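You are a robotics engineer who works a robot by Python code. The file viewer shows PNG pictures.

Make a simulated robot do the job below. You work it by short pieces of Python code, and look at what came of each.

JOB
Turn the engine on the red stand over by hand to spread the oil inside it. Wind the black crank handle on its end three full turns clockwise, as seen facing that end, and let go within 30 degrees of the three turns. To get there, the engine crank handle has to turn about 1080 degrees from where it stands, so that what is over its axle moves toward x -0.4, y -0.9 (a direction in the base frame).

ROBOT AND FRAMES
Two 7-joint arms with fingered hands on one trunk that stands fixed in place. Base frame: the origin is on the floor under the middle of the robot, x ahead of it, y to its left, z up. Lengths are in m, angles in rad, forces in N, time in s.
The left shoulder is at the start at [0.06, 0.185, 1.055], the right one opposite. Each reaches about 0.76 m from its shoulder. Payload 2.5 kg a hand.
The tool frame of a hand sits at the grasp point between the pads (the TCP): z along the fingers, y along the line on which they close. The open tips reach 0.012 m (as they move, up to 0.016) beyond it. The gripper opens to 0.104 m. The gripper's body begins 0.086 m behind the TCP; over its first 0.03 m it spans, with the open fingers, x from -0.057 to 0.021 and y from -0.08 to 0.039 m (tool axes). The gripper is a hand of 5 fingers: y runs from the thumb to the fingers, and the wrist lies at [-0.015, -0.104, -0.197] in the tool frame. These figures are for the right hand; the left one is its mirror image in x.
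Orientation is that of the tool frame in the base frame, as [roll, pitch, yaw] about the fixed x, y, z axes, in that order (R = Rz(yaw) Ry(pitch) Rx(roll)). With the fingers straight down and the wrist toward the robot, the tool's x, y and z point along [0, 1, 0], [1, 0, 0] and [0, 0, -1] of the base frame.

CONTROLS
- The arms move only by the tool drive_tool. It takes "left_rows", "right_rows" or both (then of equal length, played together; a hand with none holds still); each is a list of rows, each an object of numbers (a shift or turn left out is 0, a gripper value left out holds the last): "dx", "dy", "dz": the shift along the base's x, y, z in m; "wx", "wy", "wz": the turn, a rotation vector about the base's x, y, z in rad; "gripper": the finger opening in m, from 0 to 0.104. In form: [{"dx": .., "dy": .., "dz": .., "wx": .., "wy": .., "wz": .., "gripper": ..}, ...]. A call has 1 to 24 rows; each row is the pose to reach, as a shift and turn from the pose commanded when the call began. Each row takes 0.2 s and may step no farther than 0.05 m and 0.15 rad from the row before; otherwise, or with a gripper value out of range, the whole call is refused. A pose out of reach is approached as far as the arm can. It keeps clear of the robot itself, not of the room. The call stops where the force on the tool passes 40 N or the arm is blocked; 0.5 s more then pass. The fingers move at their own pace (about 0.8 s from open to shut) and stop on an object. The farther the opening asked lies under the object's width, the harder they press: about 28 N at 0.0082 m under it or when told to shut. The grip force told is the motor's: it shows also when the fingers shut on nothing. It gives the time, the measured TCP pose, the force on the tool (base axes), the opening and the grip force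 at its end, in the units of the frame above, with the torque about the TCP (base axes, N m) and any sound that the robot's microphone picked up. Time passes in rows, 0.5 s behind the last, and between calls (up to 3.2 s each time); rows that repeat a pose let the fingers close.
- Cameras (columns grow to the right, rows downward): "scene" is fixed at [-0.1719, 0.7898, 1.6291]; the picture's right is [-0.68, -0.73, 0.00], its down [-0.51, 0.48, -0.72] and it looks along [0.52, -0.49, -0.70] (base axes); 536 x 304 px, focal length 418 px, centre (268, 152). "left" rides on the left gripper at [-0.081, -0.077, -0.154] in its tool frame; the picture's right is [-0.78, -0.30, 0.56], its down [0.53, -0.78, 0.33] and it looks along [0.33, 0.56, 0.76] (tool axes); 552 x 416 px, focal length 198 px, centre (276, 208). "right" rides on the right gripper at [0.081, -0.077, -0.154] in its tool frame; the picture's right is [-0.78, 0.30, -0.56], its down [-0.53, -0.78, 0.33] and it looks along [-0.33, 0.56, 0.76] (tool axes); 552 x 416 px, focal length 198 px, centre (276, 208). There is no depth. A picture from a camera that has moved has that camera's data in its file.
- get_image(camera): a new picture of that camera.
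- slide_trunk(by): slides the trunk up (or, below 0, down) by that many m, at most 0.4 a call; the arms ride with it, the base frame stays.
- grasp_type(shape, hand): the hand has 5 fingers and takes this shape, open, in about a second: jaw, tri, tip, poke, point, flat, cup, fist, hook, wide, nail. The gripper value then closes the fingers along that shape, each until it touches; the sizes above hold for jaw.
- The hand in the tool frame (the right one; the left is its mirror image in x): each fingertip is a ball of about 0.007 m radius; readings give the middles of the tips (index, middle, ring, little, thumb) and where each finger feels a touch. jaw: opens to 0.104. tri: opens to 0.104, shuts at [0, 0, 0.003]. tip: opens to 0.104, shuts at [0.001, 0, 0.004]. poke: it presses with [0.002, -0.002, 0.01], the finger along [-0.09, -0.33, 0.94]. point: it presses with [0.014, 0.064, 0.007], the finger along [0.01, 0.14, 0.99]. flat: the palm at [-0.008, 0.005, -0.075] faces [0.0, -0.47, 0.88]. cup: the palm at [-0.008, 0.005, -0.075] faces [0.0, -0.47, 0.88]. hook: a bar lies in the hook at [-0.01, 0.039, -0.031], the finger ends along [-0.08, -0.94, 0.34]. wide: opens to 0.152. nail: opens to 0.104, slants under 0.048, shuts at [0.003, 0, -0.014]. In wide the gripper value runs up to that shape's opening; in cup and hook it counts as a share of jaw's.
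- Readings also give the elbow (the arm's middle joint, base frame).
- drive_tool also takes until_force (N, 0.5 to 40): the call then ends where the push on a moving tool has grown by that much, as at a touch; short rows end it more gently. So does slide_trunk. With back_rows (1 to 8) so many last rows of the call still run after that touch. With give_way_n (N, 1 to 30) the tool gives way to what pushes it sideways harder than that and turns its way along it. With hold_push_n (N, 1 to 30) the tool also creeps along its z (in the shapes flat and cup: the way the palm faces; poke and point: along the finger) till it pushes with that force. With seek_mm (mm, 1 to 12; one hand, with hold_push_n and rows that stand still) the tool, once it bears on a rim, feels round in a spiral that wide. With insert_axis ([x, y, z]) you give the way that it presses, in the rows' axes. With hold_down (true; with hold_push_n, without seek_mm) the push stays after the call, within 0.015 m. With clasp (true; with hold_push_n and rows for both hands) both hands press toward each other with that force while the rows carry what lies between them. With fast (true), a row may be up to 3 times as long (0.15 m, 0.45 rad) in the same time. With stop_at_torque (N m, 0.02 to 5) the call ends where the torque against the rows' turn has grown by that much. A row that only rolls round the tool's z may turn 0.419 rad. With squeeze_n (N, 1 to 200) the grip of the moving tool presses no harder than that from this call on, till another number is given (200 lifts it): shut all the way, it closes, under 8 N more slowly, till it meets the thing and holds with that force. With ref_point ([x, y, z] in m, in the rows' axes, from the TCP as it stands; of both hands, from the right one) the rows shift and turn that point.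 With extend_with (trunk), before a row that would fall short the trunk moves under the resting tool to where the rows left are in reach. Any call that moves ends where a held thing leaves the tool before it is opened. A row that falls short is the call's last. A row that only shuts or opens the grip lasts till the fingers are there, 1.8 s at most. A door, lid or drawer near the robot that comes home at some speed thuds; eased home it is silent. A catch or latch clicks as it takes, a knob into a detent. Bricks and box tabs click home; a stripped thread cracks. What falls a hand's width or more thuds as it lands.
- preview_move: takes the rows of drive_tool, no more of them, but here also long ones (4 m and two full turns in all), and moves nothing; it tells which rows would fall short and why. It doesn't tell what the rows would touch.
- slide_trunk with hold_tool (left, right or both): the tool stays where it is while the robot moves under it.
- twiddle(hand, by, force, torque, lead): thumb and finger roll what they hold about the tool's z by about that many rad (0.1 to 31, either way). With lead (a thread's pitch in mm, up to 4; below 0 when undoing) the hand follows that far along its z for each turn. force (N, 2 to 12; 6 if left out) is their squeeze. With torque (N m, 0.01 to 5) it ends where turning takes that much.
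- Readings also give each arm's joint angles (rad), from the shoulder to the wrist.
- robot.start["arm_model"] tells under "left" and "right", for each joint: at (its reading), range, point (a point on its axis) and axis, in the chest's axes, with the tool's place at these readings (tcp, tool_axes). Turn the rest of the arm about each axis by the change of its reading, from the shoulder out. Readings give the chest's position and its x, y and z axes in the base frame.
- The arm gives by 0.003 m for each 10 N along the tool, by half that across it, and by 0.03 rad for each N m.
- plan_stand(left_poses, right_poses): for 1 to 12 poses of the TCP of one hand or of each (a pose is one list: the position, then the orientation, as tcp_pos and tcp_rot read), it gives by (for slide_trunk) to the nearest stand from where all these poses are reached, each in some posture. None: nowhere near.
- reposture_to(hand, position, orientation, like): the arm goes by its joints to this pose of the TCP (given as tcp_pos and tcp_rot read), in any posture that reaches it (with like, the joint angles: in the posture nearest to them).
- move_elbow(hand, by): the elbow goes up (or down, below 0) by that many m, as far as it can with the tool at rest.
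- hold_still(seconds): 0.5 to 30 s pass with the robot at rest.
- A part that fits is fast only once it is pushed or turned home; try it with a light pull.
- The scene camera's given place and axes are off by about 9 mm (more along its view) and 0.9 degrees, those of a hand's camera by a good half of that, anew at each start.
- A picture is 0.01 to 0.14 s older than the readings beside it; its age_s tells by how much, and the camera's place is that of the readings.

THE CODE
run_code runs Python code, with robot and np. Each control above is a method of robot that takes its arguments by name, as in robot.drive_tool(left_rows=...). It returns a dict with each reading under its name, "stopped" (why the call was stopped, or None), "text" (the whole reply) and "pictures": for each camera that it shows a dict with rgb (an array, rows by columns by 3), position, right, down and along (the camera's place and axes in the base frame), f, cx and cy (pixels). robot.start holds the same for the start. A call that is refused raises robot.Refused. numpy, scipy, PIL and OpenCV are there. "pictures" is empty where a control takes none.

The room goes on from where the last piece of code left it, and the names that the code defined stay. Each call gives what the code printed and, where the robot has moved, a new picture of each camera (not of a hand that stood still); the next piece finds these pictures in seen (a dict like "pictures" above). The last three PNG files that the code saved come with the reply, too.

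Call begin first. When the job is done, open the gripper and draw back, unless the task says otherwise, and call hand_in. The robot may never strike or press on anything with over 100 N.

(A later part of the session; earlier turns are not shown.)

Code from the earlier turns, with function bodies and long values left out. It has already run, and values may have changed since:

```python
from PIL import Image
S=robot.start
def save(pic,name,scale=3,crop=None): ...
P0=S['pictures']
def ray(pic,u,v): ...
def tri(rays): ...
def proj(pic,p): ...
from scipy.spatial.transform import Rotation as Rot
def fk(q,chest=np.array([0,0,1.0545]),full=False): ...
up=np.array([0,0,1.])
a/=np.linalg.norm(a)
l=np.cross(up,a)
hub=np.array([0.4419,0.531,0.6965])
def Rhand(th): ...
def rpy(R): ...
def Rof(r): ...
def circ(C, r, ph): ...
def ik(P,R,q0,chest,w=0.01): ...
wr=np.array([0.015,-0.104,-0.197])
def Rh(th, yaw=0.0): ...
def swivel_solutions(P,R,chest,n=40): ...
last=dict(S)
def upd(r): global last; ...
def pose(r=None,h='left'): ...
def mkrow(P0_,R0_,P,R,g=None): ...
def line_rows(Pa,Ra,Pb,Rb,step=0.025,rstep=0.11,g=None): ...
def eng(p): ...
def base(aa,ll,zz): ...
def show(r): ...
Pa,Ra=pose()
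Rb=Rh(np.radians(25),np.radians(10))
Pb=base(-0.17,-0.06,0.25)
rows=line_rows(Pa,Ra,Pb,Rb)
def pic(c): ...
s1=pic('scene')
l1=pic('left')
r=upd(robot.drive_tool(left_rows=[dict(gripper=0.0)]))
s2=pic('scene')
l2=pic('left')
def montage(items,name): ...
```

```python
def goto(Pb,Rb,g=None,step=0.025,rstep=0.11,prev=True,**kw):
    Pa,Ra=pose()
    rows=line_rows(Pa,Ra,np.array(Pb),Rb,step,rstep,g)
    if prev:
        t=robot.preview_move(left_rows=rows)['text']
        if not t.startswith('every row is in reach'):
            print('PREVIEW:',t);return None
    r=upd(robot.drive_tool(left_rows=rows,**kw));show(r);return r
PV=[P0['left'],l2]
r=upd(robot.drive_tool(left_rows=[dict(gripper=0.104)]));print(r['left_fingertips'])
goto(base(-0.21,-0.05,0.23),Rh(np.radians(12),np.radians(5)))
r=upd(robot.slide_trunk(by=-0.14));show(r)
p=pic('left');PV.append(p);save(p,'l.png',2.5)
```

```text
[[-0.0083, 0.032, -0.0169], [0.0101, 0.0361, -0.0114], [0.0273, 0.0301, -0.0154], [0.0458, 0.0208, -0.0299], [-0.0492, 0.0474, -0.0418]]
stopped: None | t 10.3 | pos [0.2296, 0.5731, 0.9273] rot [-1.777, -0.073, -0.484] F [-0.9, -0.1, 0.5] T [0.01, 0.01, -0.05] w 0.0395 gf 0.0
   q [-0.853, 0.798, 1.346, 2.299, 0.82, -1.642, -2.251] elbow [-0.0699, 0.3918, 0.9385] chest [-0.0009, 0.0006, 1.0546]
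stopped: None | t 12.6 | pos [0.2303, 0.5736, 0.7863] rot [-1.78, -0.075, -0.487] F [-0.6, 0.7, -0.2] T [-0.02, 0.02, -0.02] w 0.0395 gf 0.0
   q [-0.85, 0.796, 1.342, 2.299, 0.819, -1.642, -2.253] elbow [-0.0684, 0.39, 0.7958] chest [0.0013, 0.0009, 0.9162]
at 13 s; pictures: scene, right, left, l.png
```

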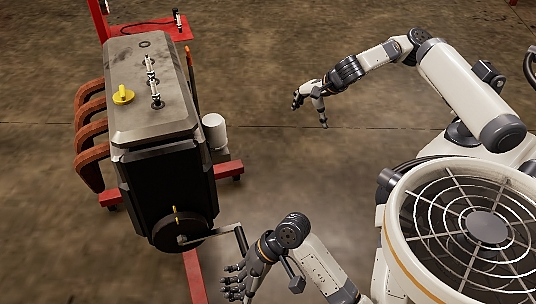

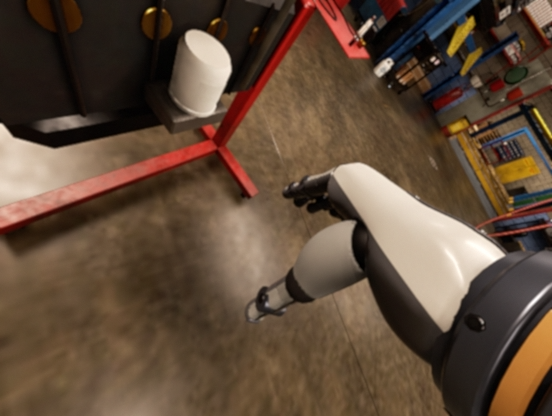

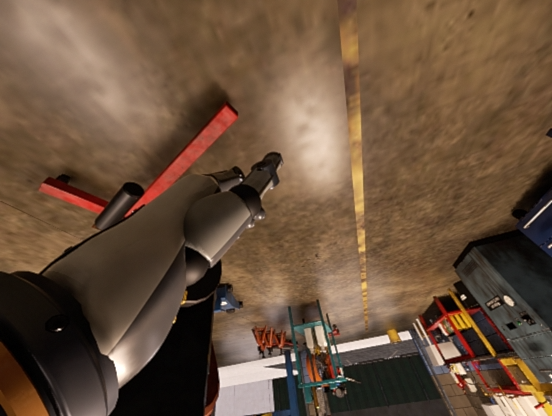

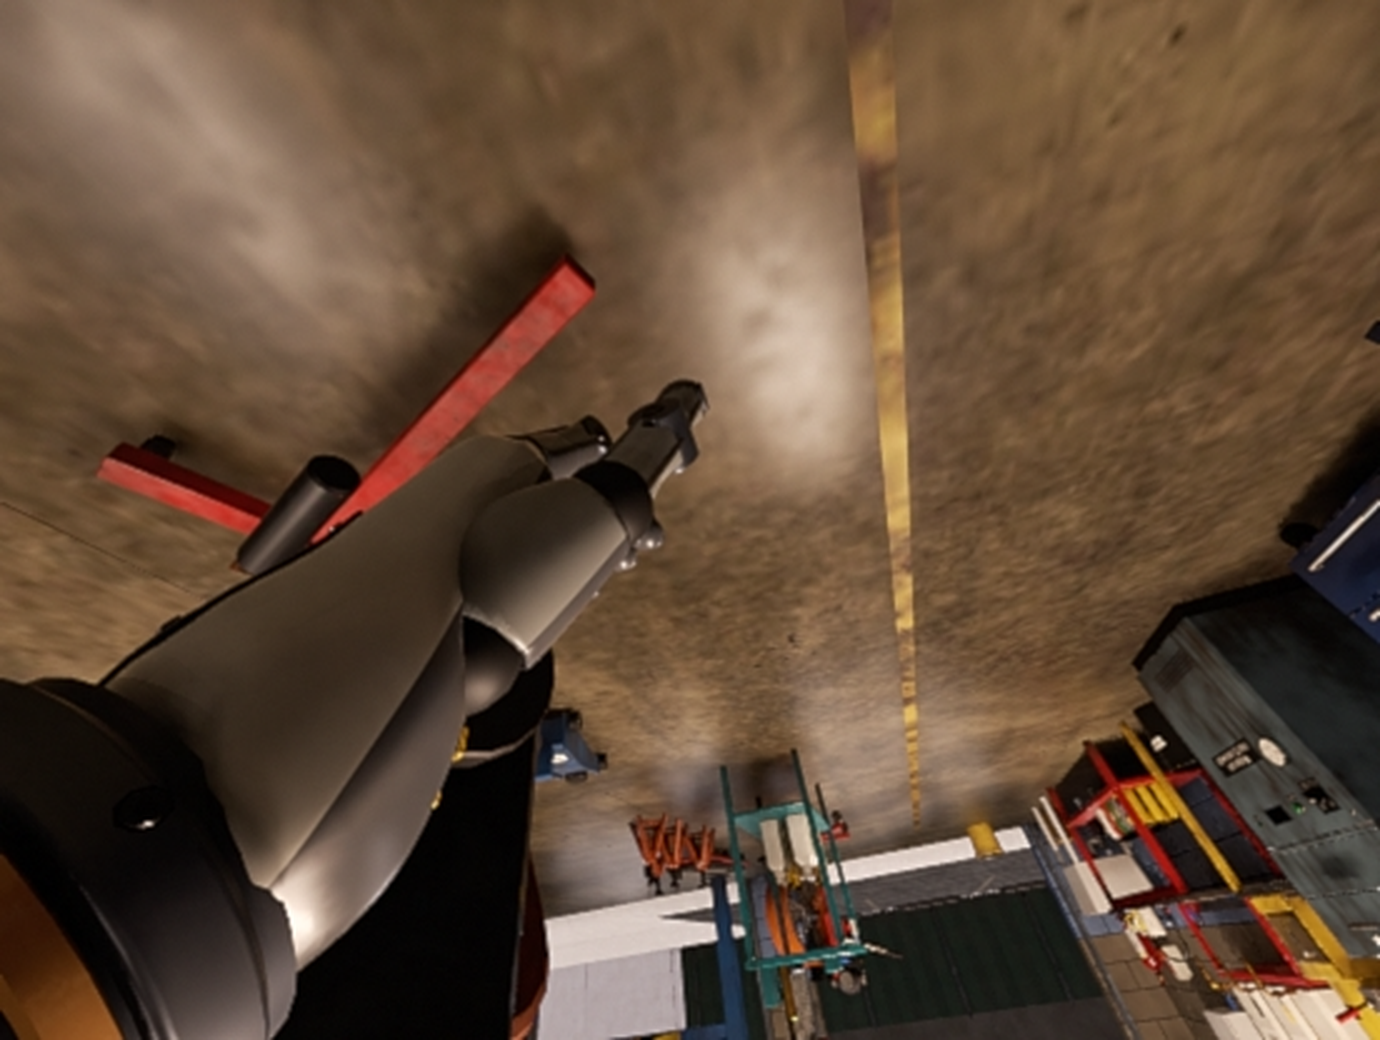

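```python
from PIL import ImageDraw
views=[P0['scene']]+PV
tipuv=[(246.5,254.4),(353.6,278.8),(222,134.9),(133.2,189.2)]
rs=[ray(v,*u) for v,u in zip(views,tipuv)]
print('all',tri(rs));print('left only',tri(rs[1:]))
def overlay(p,curves,crop,sc):
    im=Image.fromarray(np.asarray(p['rgb']).astype(np.uint8)).crop(crop)
    im=im.point(lambda v:int(255*(v/255)**0.6))
    im=im.resize((int(im.width*sc),int(im.height*sc)),Image.LANCZOS);d=ImageDraw.Draw(im)
    for c in curves:
        uv=[tuple((proj(p,x)-np.array(crop[:2]))*sc) for x in c]
        d.line(uv,fill=(0,255,0),width=1)
    return im
def ring(c,r): return [c+r*(np.cos(t)*l+np.sin(t)*up) for t in np.linspace(0,2*np.pi,40)]
def hcat(ims,name):
    W=sum(i.width for i in ims);H=max(i.height for i in ims);M=Image.new('RGB',(W,H));x=0
    for i in ims: M.paste(i,(x,0));x+=i.width
    M.save(name)
tip=tri(rs[1:])[0];print(eng(tip))
cv=[ring(tip,0.012),ring(tip+0.09*a,0.012),ring(tip+0.108*a+0.15*l,0.075)]
hcat([overlay(views[0],cv,(140,190,270,275),6),overlay(views[1],cv,(250,200,380,295),6)],'o1.png')
hcat([overlay(views[2],cv,(175,115,245,185),10),overlay(views[3],cv,(80,170,160,245),10)],'o2.png')
# stand leg direction
def onz(p,u,v,z):
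    o,d=ray(p,u,v);return o+d*(z-o[2])/d[2]
```

```text
all (array([0.2939, 0.4305, 0.6962]), [0.0045329414083344274, 0.0023828614460347326, 0.0067317278179632335, 0.003858365162628701])
left only (array([0.2947, 0.4299, 0.6981]), [0.002904106771329719, 0.005171612094514467, 0.004757620636021343])
[-0.0911 -0.1536  0.0016]
at 13 s; pictures: o1.png, o2.png
```

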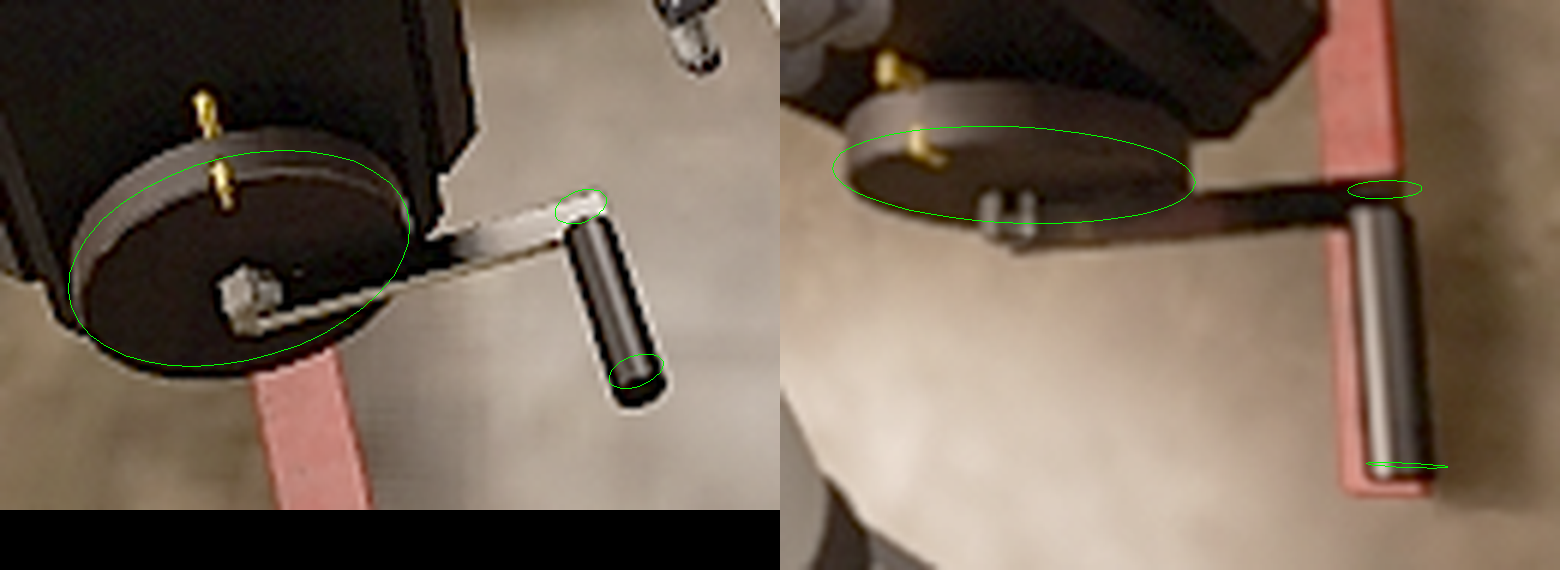

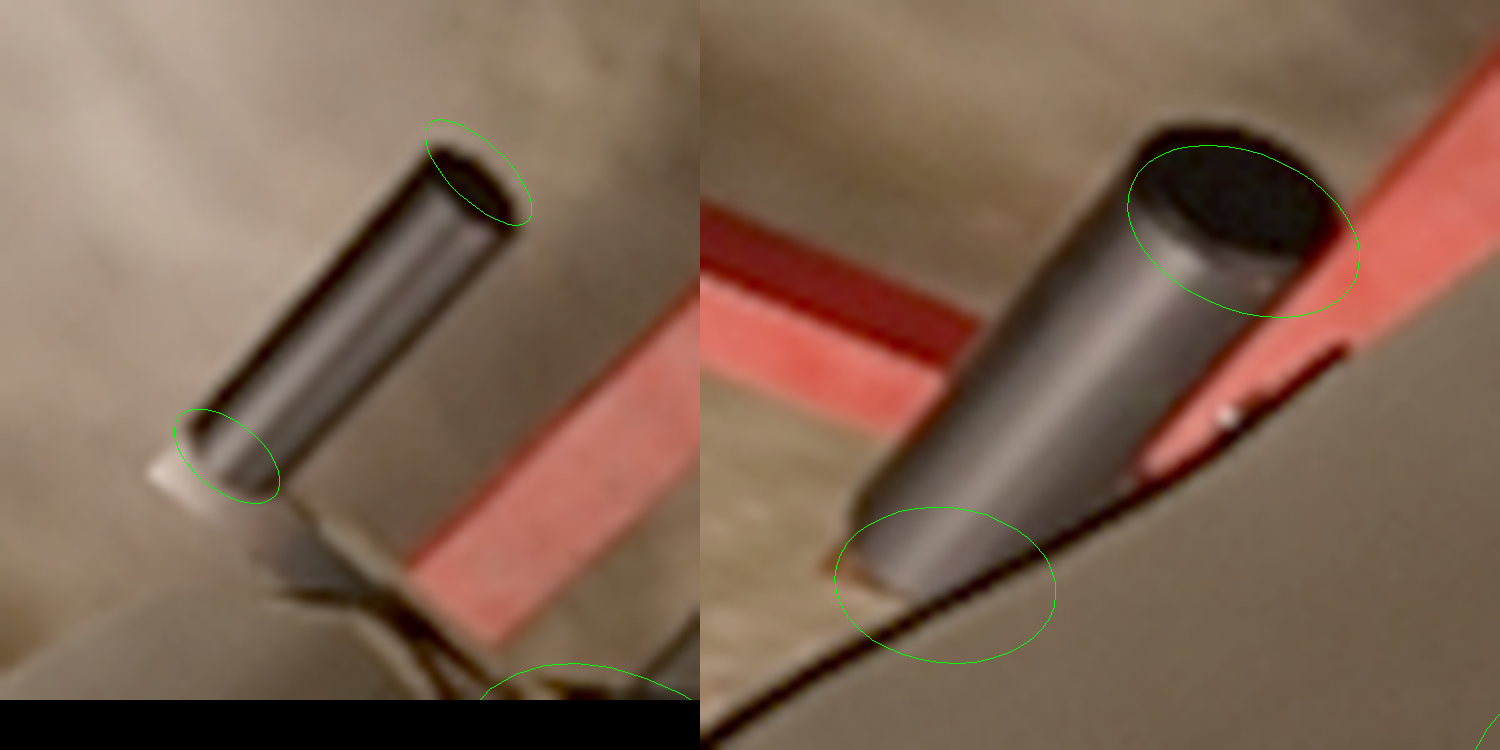

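```python
import cv2
def redmask(p):
    x=np.asarray(p['rgb']).astype(float)
    return (x[...,0]-x[...,1])/(x[...,0]+x[...,1]+10)
def topview(p,z,ar,lr,res=0.002):
    A,L=np.meshgrid(np.arange(*ar,res),np.arange(*lr,res),indexing='ij')
    X=hub[None,None]+A[...,None]*a+L[...,None]*l;X[...,2]=z
    q=X-p['position'];zz=q@p['along']
    u=p['cx']+p['f']*(q@p['right'])/zz-0.5;v=p['cy']+p['f']*(q@p['down'])/zz-0.5
    return cv2.remap(np.asarray(p['rgb']).astype(np.uint8),u.astype(np.float32),v.astype(np.float32),cv2.INTER_CUBIC)
print('leg end',tri([ray(views[1],351.3,282),ray(views[2],283,116),ray(views[3],232.5,109)]))
ims=[]
for v in views:
    t=topview(v,0.11,(-0.2,0.9),(-0.16,0.16),0.001)
    t=np.ascontiguousarray(t);t[:,160]=(0,255,0)
    ims.append(Image.fromarray(t))
hcat(ims,'top.png')
```

```text
leg end (array([0.3634, 0.5516, 0.167 ]), [0.0029521653105131222, 0.004137680911569954, 0.005733488295563803])
at 13 s; pictures: top.png
```

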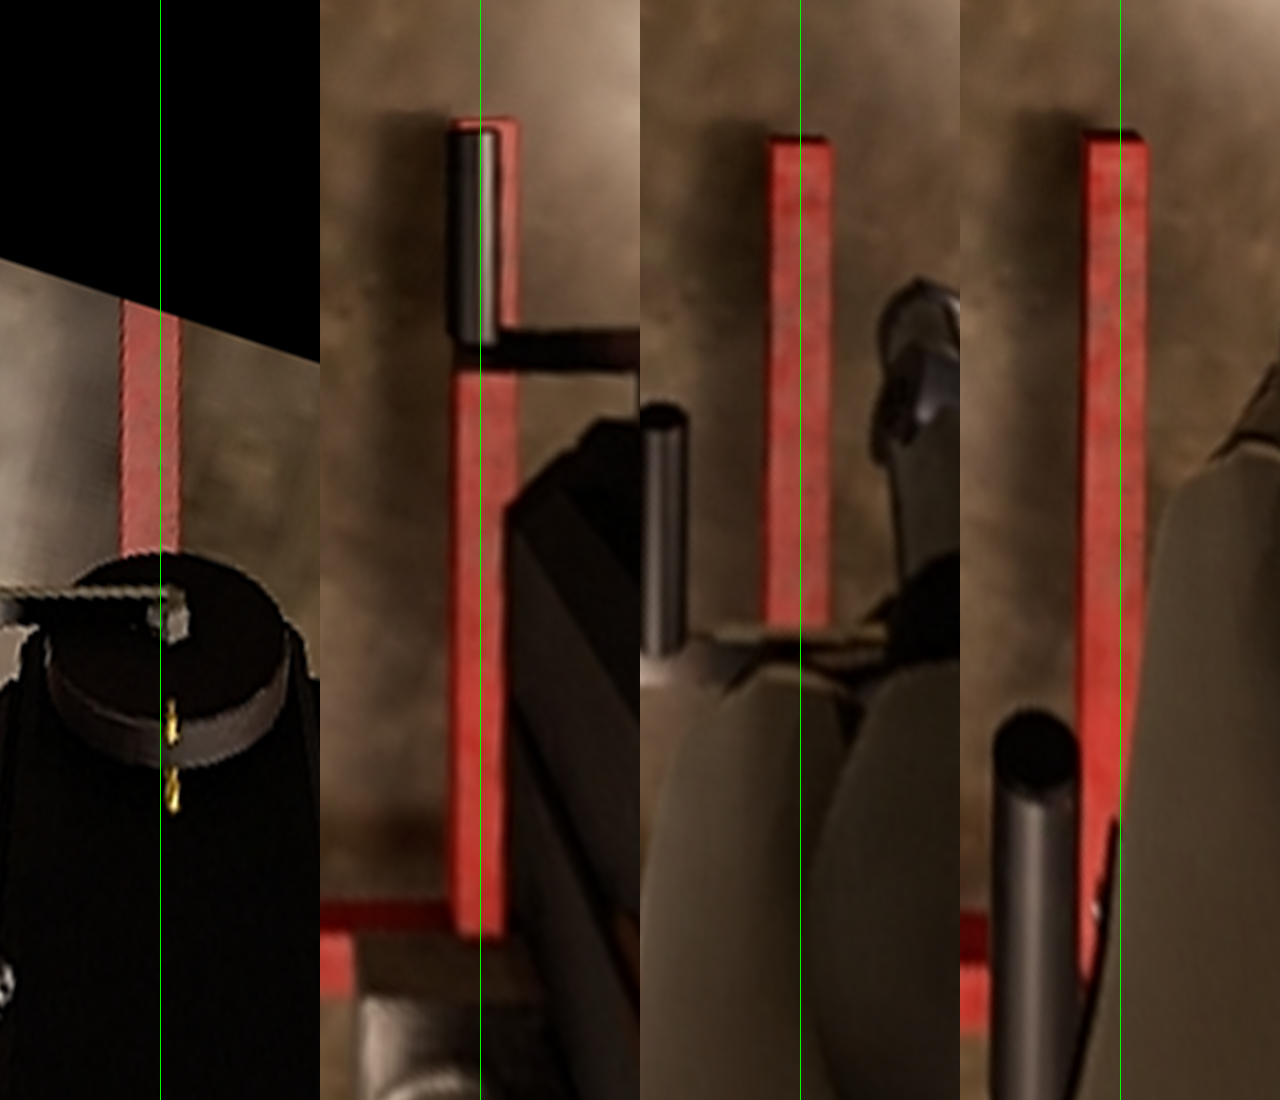

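```python
yaw0=np.radians(-25.1);a=np.array([np.cos(yaw0),np.sin(yaw0),0]);l=np.cross(up,a)
G=np.array([0.015,0.023,-0.044])
YW=np.radians(5)
def gpose(aa,ll,zz,thd):
    R=Rh(np.radians(thd),YW);return base(aa,ll,zz)-R@G,R
for thd in (15,20,25,30):
    P,R=gpose(-0.16,-0.153,0.0,thd)
    print(thd,eng(P),np.linalg.norm(P+R@wr-np.array([0.06,0.185,0.915])))
    Pa,Ra=pose();print(robot.preview_move(left_rows=line_rows(Pa,Ra,P,R))['text'])
```

```text
15 [-0.1733 -0.1038  0.0098] 0.21656713660897653
every row is in reach
left fingertips at the last pose, as now bent (base frame): [[0.224, 0.491, 0.678], [0.243, 0.487, 0.674], [0.257, 0.476, 0.682], [0.267, 0.457, 0.697], [0.175, 0.485, 0.667]]
20 [-0.1733 -0.1032  0.0055] 0.22841317466443806
every row is in reach
left fingertips at the last pose, as now bent (base frame): [[0.223, 0.489, 0.676], [0.242, 0.485, 0.672], [0.256, 0.475, 0.68], [0.267, 0.457, 0.696], [0.174, 0.483, 0.667]]
25 [-0.1733 -0.1029  0.0011] 0.24187402197795593
every row is in reach
left fingertips at the last pose, as now bent (base frame): [[0.223, 0.488, 0.674], [0.241, 0.483, 0.669], [0.256, 0.474, 0.678], [0.267, 0.457, 0.695], [0.173, 0.481, 0.668]]
30 [-0.1733 -0.103  -0.0032] 0.2566019065535692
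every row is in reach
left fingertips at the last pose, as now bent (base frame): [[0.222, 0.486, 0.673], [0.24, 0.481, 0.668], [0.255, 0.472, 0.676], [0.267, 0.457, 0.694], [0.172, 0.478, 0.669]]
at 13 s; pictures: scene
```

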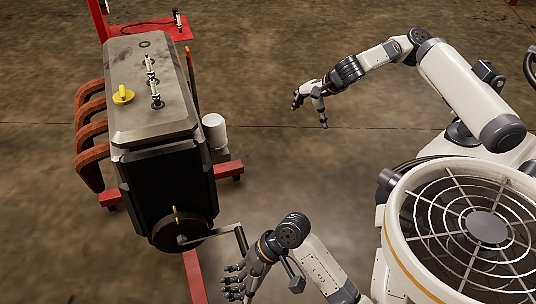

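```python
P,R=gpose(-0.16,-0.153,0.0,20)
r=goto(P,R,step=0.015)
s=pic('scene');p=pic('left')
print(r['left_fingertips'])
tip=base(-0.092,-0.153,0)
Pm,Rm=pose()
cv=[ring(tip,0.011),ring(tip+0.085*a,0.011)]
hcat([overlay(s,cv,(170,190,330,304),7)],'o1.png')
save(p,'l.png',2.5)
```

```text
stopped: None | t 14.6 | pos [0.2435, 0.5106, 0.7026] rot [-1.916, -0.074, -0.48] F [0.5, -0.8, 0.2] T [-0.03, 0.01, 0.0] w 0.0395 gf 0.1
   q [-0.86, 0.756, 1.007, 2.407, 0.695, -1.606, -2.025] elbow [-0.0705, 0.3851, 0.788] chest [0.0013, 0.0009, 0.9162]
[[-0.0083, 0.032, -0.0169], [0.0106, 0.0371, -0.0116], [0.0283, 0.0316, -0.015], [0.0471, 0.0205, -0.0299], [-0.0492, 0.0474, -0.0418]]
at 15 s; pictures: scene, left, o1.png, l.png
```

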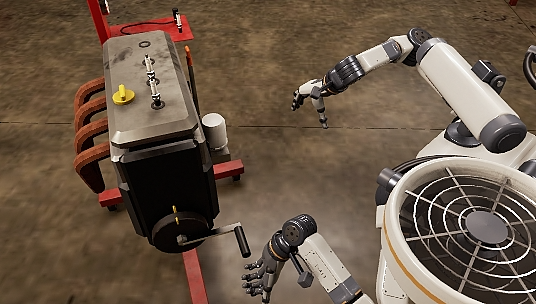

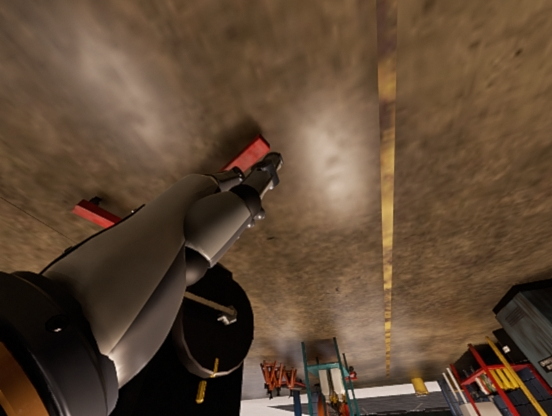

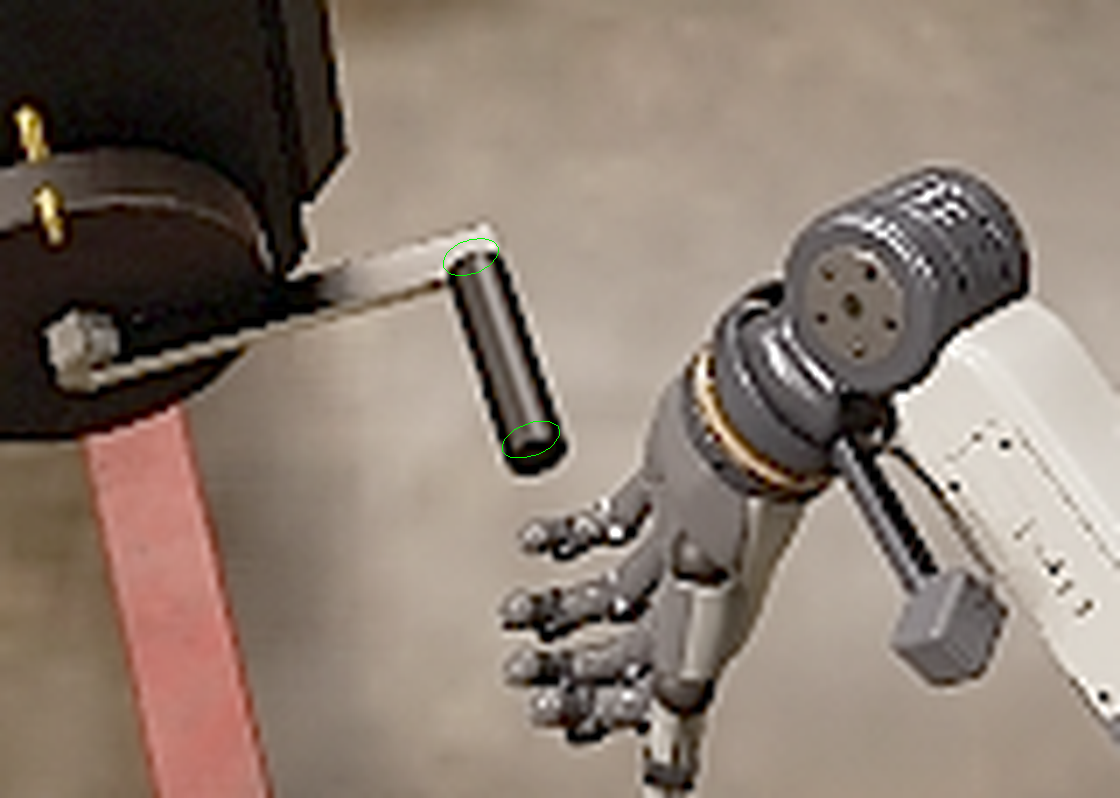

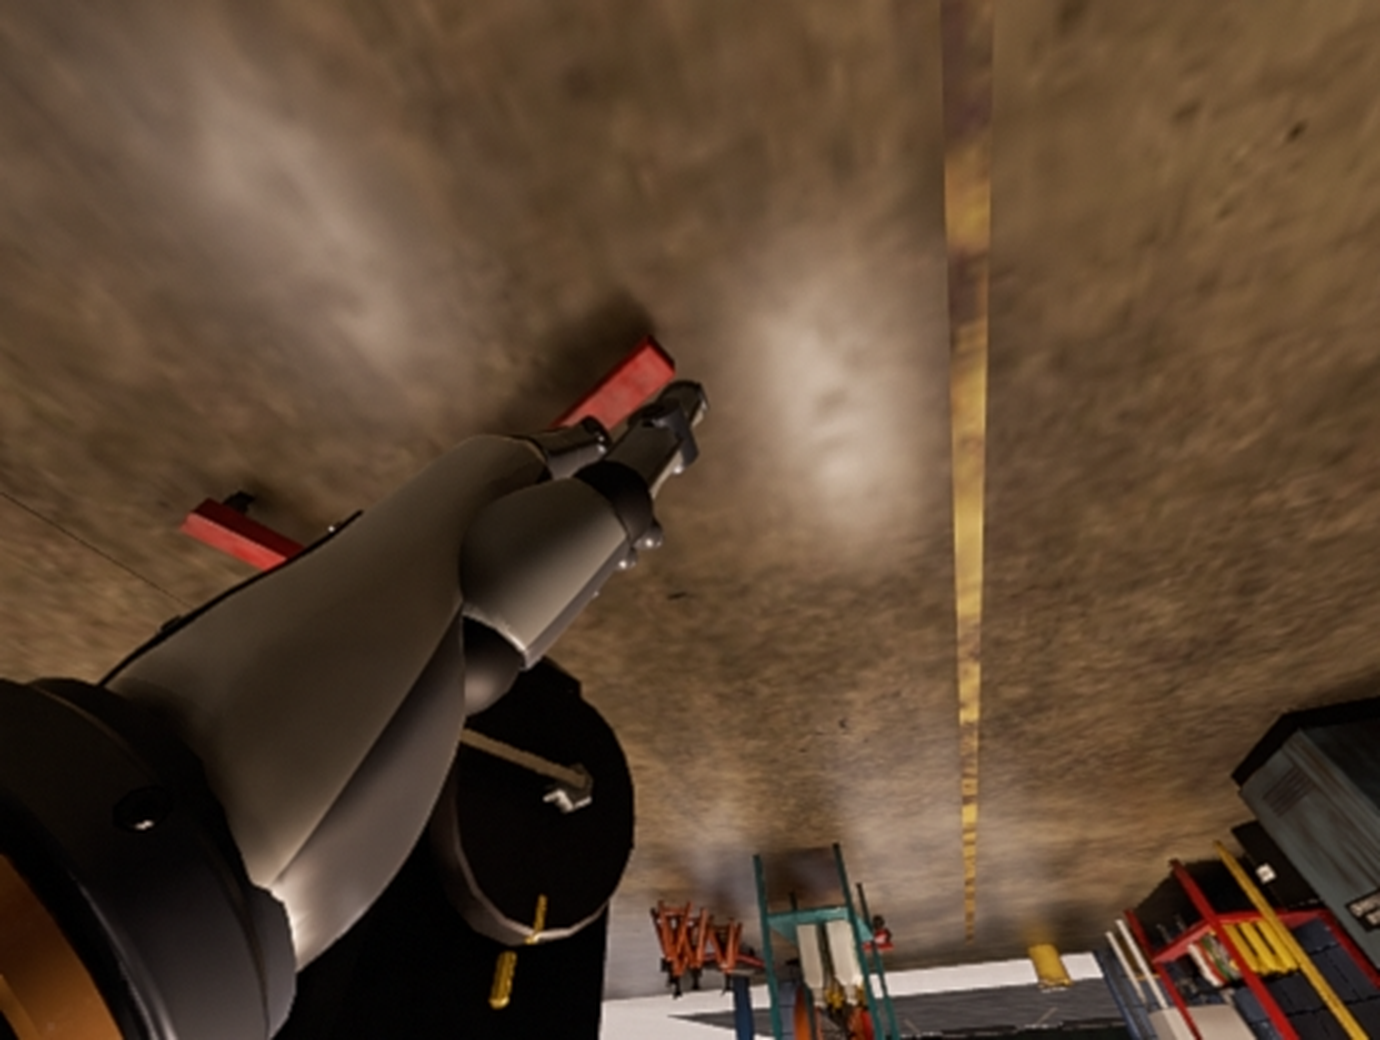

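```python
PV.append(p)
for k,u0,u1 in (('hub',(287.2,236.8),(228,318)),('mark',(273.5,223.2),(214.5,373)),('ptr',(268.5,211),(200,398))):
    x,e=tri([ray(PV[0],*u0),ray(p,*u1)]);print(k,eng(x),e)
G=np.array([0.015,0.003,-0.050])
P,R=gpose(-0.155,-0.153,0.0,20)
r=goto(P,R,step=0.01,until_force=3)
P,R=gpose(-0.066,-0.153,0.0,20)
r=goto(P,R,step=0.005,until_force=3)
print(r['text'])
print('G in engine frame',eng(pose()[0]+pose()[1]@G))
s=pic('scene');hcat([overlay(s,[],(150,170,330,304),7)],'o1.png')
```

```text
hub [ 0.0019 -0.0086  0.0043] [0.006511957356149165, 0.006511957356149227]
mark [ 0.0178 -0.0084  0.0686] [0.004694561676710655, 0.0046945616767105685]
ptr [ 0.0392 -0.0095  0.0915] [0.004956281397451696, 0.004956281397451637]
stopped: None | t 15.8 | pos [0.2442, 0.5058, 0.6806] rot [-1.917, -0.073, -0.477] F [0.8, -0.4, -0.1] T [0.0, 0.01, 0.0] w 0.0395 gf 0.0
   q [-0.864, 0.74, 0.913, 2.388, 0.62, -1.543, -1.995] elbow [-0.0765, 0.38, 0.7843] chest [0.0013, 0.0009, 0.9162]
stopped: stopped in row 8 (left hand): the force on the tool changed by as much as was asked; the commanded pose now lies on the row's line, as far along as the tool got | t 18.0 | pos [0.2725, 0.4949, 0.6798] rot [-1.916, -0.072, -0.482] F [-2.3, 1.1, -1.8] T [0.07, 0.05, -0.1] w 0.0395 gf 0.0
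   q [-0.778, 0.862, 0.789, 2.36, 0.599, -1.588, -1.885] elbow [-0.0471, 0.3984, 0.7894] chest [0.0012, 0.001, 0.9162]
clock: 18.0
left_tcp_pos: [0.2725, 0.4949, 0.6798]
left_tcp_rot: [-1.916, -0.072, -0.482]
left_wrist_force: [-2.3, 1.1, -1.8]
left_wrist_torque: [0.07, 0.05, -0.1]
left_grip_width: 0.0395
left_grasp_force: 0.0
left_shape: hook
left_fingertips: [[-0.0083, 0.032, -0.0169], [0.0106, 0.0371, -0.0116], [0.0283, 0.0316, -0.015], [0.0461, 0.022, -0.0303], [-0.0492, 0.0474, -0.0418]]
left_touch: [-, -, -, [0.0517, 0.0278, -0.0332], -]
left_joint angles: [-0.778, 0.862, 0.789, 2.36, 0.599, -1.588, -1.885]
left_elbow: [-0.0471, 0.3984, 0.7894]
right_tcp_pos: [0.4384, 0.0582, 0.8479]
right_tcp_rot: [-3.141, 0.001, 1.571]
right_wrist_force: [-0.2, -0.1, -0.2]
right_wrist_torque: [-0.01, -0.02, 0.01]
right_grip_width: 0.1035
right_grasp_force: 0.1
right_shape: jaw
right_fingertips: [[0.0053, 0.0583, 0.0021], [-0.0112, 0.0593, 0.0031], [-0.0278, 0.0593, -0.0001], [-0.0432, 0.0566, -0.0196], [-0.0001, -0.0583, 0.0013]]
right_joint angles: [1.939, 0.183, -1.494, 1.702, -1.838, 1.628, -1.641]
right_elbow: [0.3107, -0.2114, 1.013]
left joints allow a turn about the tool's z of: [1.571, -1.745]
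trunk travel left (down, up): [-0.311, 0.629]
chest position: [0.0012, 0.001, 0.9162]
chest axes: [[1.0, 0.0, 0.0001], [0.0, 1.0, -0.0002], [-0.0001, 0.0002, 1.0]]
stopped in row 8 (left hand): the force on the tool changed by as much as was asked; the commanded pose now lies on the row's line, as far along as the tool got
G in engine frame [-0.1263 -0.1532 -0.0016]
at 18 s; pictures: scene, left, o1.png
```

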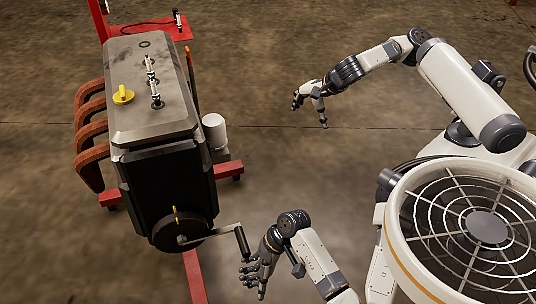

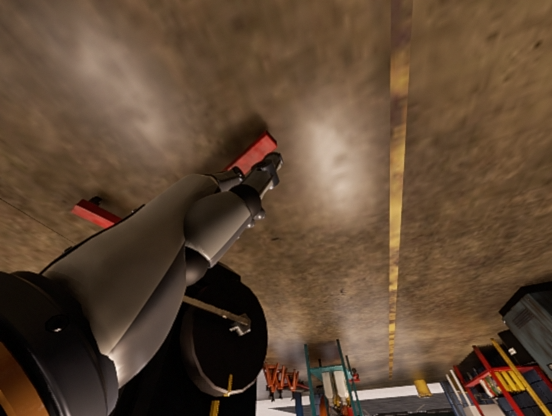

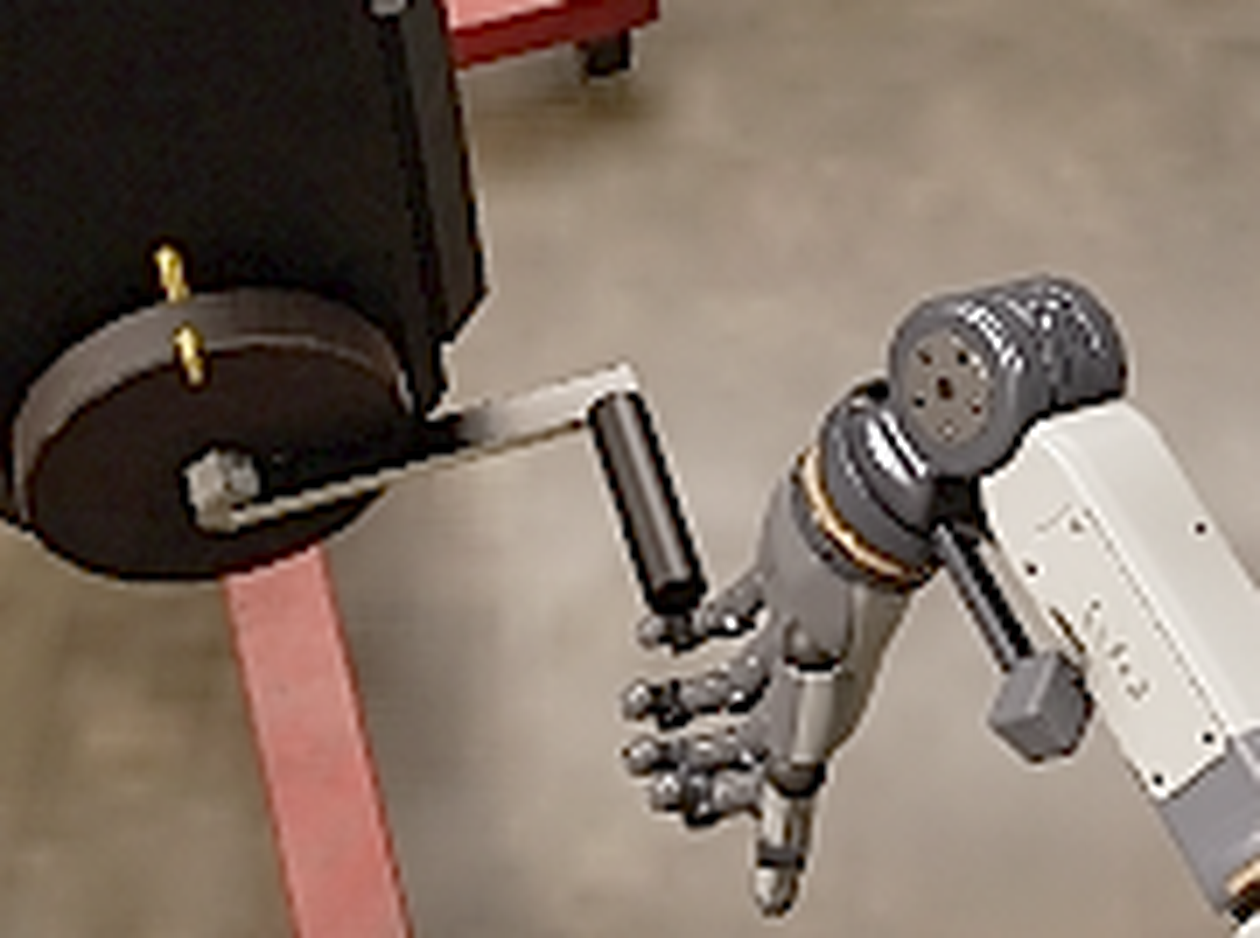

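```python
Pm,Rm=pose()
tp=Pm+Rm@np.array([0.0517,0.0278,-0.0332]);print('touch',eng(tp))
tips=[Pm+Rm@np.array(t) for t in last['left_fingertips']]
print([eng(t) for t in tips])
def cross(c,s=0.003): return [[c-s*a,c+s*a],[c-s*l,c+s*l]]
cv=[]
for t in tips: cv+=[ring(t,0.007)]
cv+=cross(tp)+[ring(tip,0.011)]
o1=overlay(s,cv,(225,230,295,304),12)
cv=[]
for t in tips: cv+=[ring(t,0.007)]
o2=overlay(seen['left'],cv,(200,130,310,250),7)
hcat([o1,o2],'o1.png')
r=goto(Pm-0.012*a,Rm,step=0.006)
```

```text
touch [-0.0873 -0.1475 -0.0279]
[array([-0.1458, -0.131 , -0.0416]), array([-0.1263, -0.1286, -0.0468]), array([-0.1092, -0.1307, -0.0393]), array([-0.093 , -0.1425, -0.0238]), array([-0.1874, -0.1578, -0.0506])]
stopped: None | t 18.8 | pos [0.261, 0.4998, 0.6797] rot [-1.919, -0.08, -0.481] F [0.3, -0.1, 0.1] T [0.01, 0.0, 0.0] w 0.0395 gf 0.0
   q [-0.815, 0.808, 0.85, 2.372, 0.614, -1.567, -1.934] elbow [-0.0597, 0.3914, 0.7876] chest [0.0013, 0.0009, 0.9162]
at 19 s; pictures: scene, left, o1.png
```

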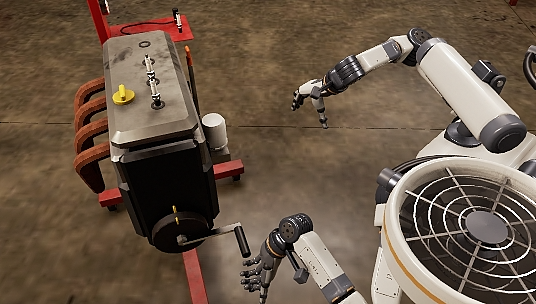

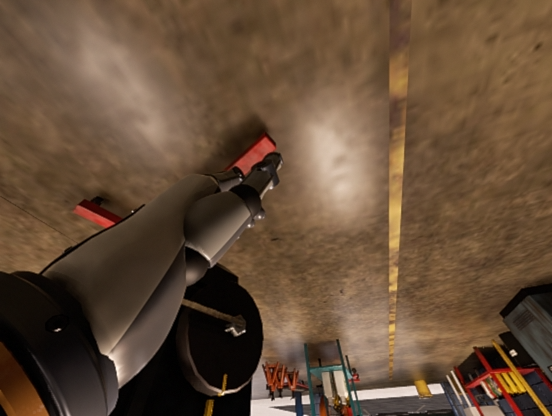

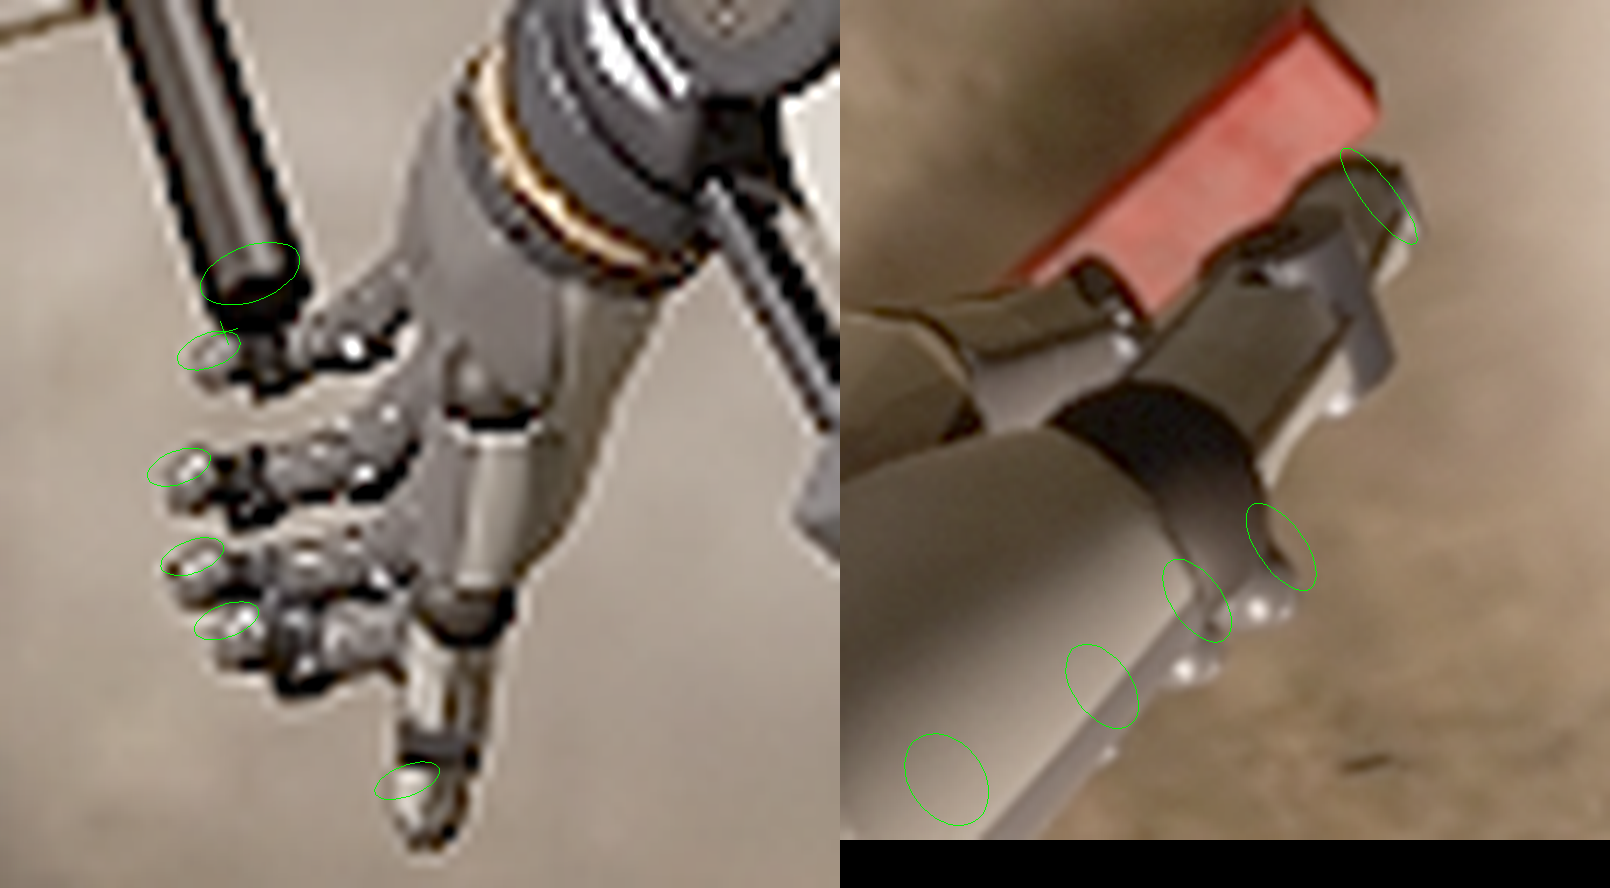

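```python
hub=hub+0.008*a-0.015*up-0.001*l   # corrected
P,R=gpose(-0.148,-0.153,0.0,20)
r=goto(P,R,step=0.006,until_force=3)
P,R=gpose(-0.068,-0.153,0.0,20)
r=goto(P,R,step=0.005,until_force=3)
print(r.get('left_touch'),r['left_fingertips'])
print('G in engine frame',eng(pose()[0]+pose()[1]@G))
s=pic('scene');hcat([overlay(s,[],(150,170,330,304),7)],'o1.png')
```

```text
stopped: None | t 19.8 | pos [0.2599, 0.5008, 0.6672] rot [-1.917, -0.078, -0.481] F [-0.6, 0.1, 0.4] T [-0.03, 0.02, -0.02] w 0.0395 gf 0.1
   q [-0.827, 0.789, 0.806, 2.358, 0.571, -1.522, -1.929] elbow [-0.0637, 0.3885, 0.7834] chest [0.0013, 0.0009, 0.9162]
stopped: None | t 23.6 | pos [0.332, 0.4666, 0.6664] rot [-1.915, -0.07, -0.48] F [-0.3, -0.2, 0.2] T [-0.01, -0.04, 0.0] w 0.0395 gf 0.0
   q [-0.464, 1.11, 0.349, 2.244, 0.572, -1.613, -1.621] elbow [0.0257, 0.4324, 0.8079] chest [0.0013, 0.0009, 0.9162]
None [[-0.0083, 0.032, -0.0169], [0.0106, 0.0371, -0.0116], [0.0283, 0.0316, -0.015], [0.0472, 0.0205, -0.03], [-0.0492, 0.0474, -0.0418]]
G in engine frame [-0.0683 -0.1526 -0.    ]
at 24 s; pictures: scene, left, o1.png
```

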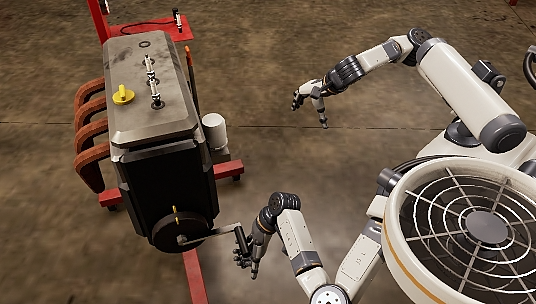

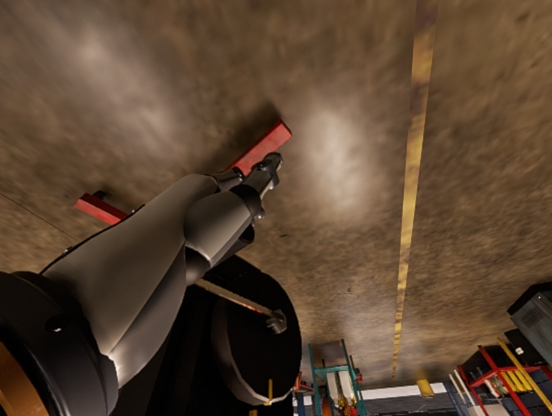

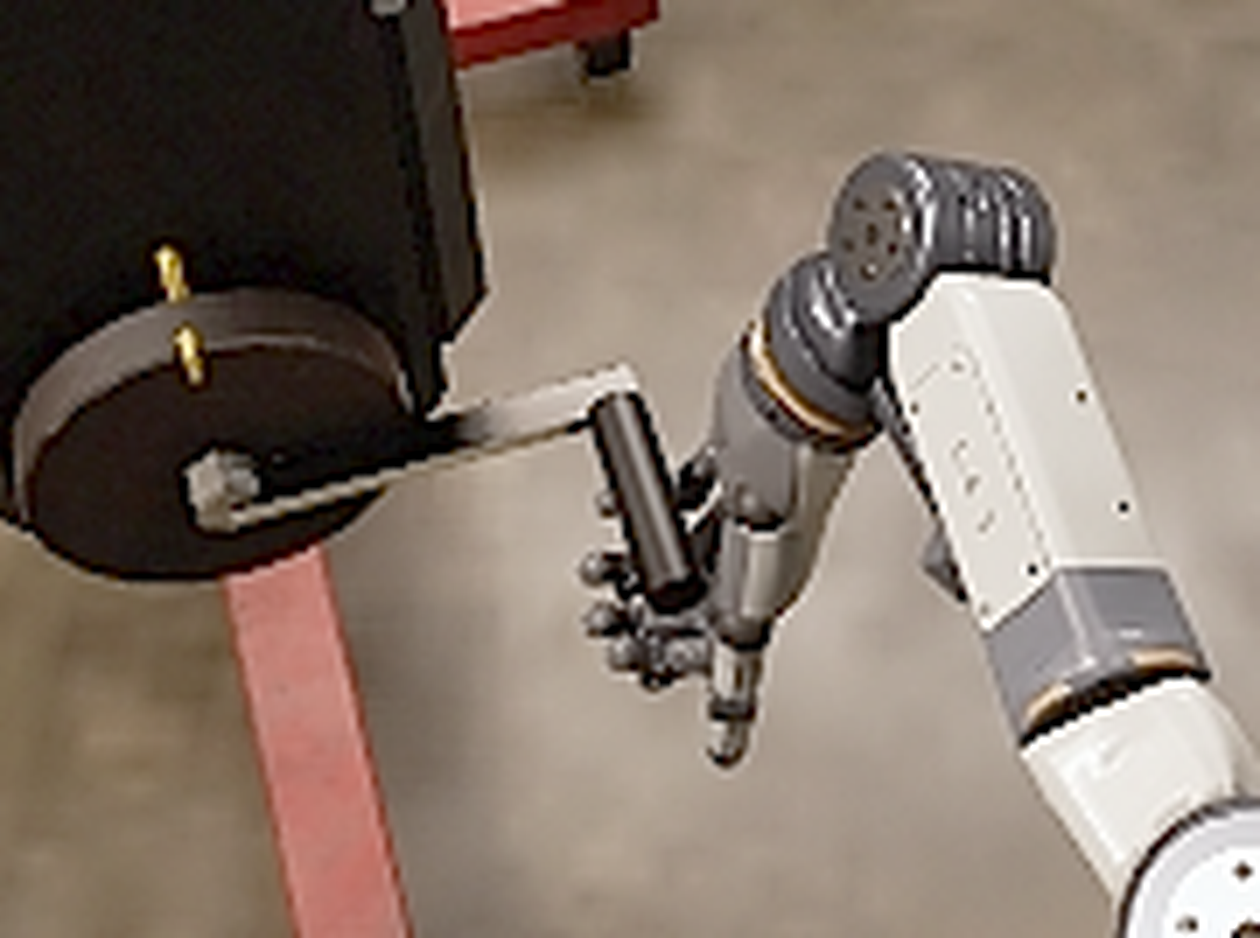

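```python
G=np.array([0.015,0.016,-0.047])
P,R=gpose(-0.065,-0.153,0.0,20)
r=goto(P,R,step=0.002,until_force=2);print(r.get('left_touch'))
if not r['stopped']:
    Pm,Rm=pose()
    n=Rm@np.array([0,-0.47,0.88]);n-=a*(n@a);n/=np.linalg.norm(n)
    r=goto(Pm+0.018*n,Rm,step=0.0015,until_force=2);print(r.get('left_touch'))
Pm,Rm=pose()
print('handle est in tool',Rm.T@(base(-0.065,-0.153,0)-Pm),'F tool',Rm.T@np.array(r['left_wrist_force']))
s=pic('scene');hcat([overlay(s,[],(150,170,330,304),7)],'o1.png')
```

```text
stopped: stopped in row 6 (left hand): the force on the tool changed by as much as was asked; the commanded pose now lies on the row's line, as far along as the tool got | t 25.4 | pos [0.334, 0.4655, 0.6732] rot [-1.916, -0.076, -0.481] F [0.4, 0.6, -3.4] T [0.1, 0.06, 0.06] w 0.0395 gf 0.1
   q [-0.457, 1.117, 0.368, 2.25, 0.593, -1.625, -1.627] elbow [0.0272, 0.4288, 0.8114] chest [0.0014, 0.001, 0.9162]
[None, None, None, [0.0471, 0.0187, -0.0337], None]
handle est in tool [ 0.0156  0.0096 -0.0479] F tool [-0.1814  2.9531  1.8239]
at 25 s; pictures: scene, left, o1.png
```

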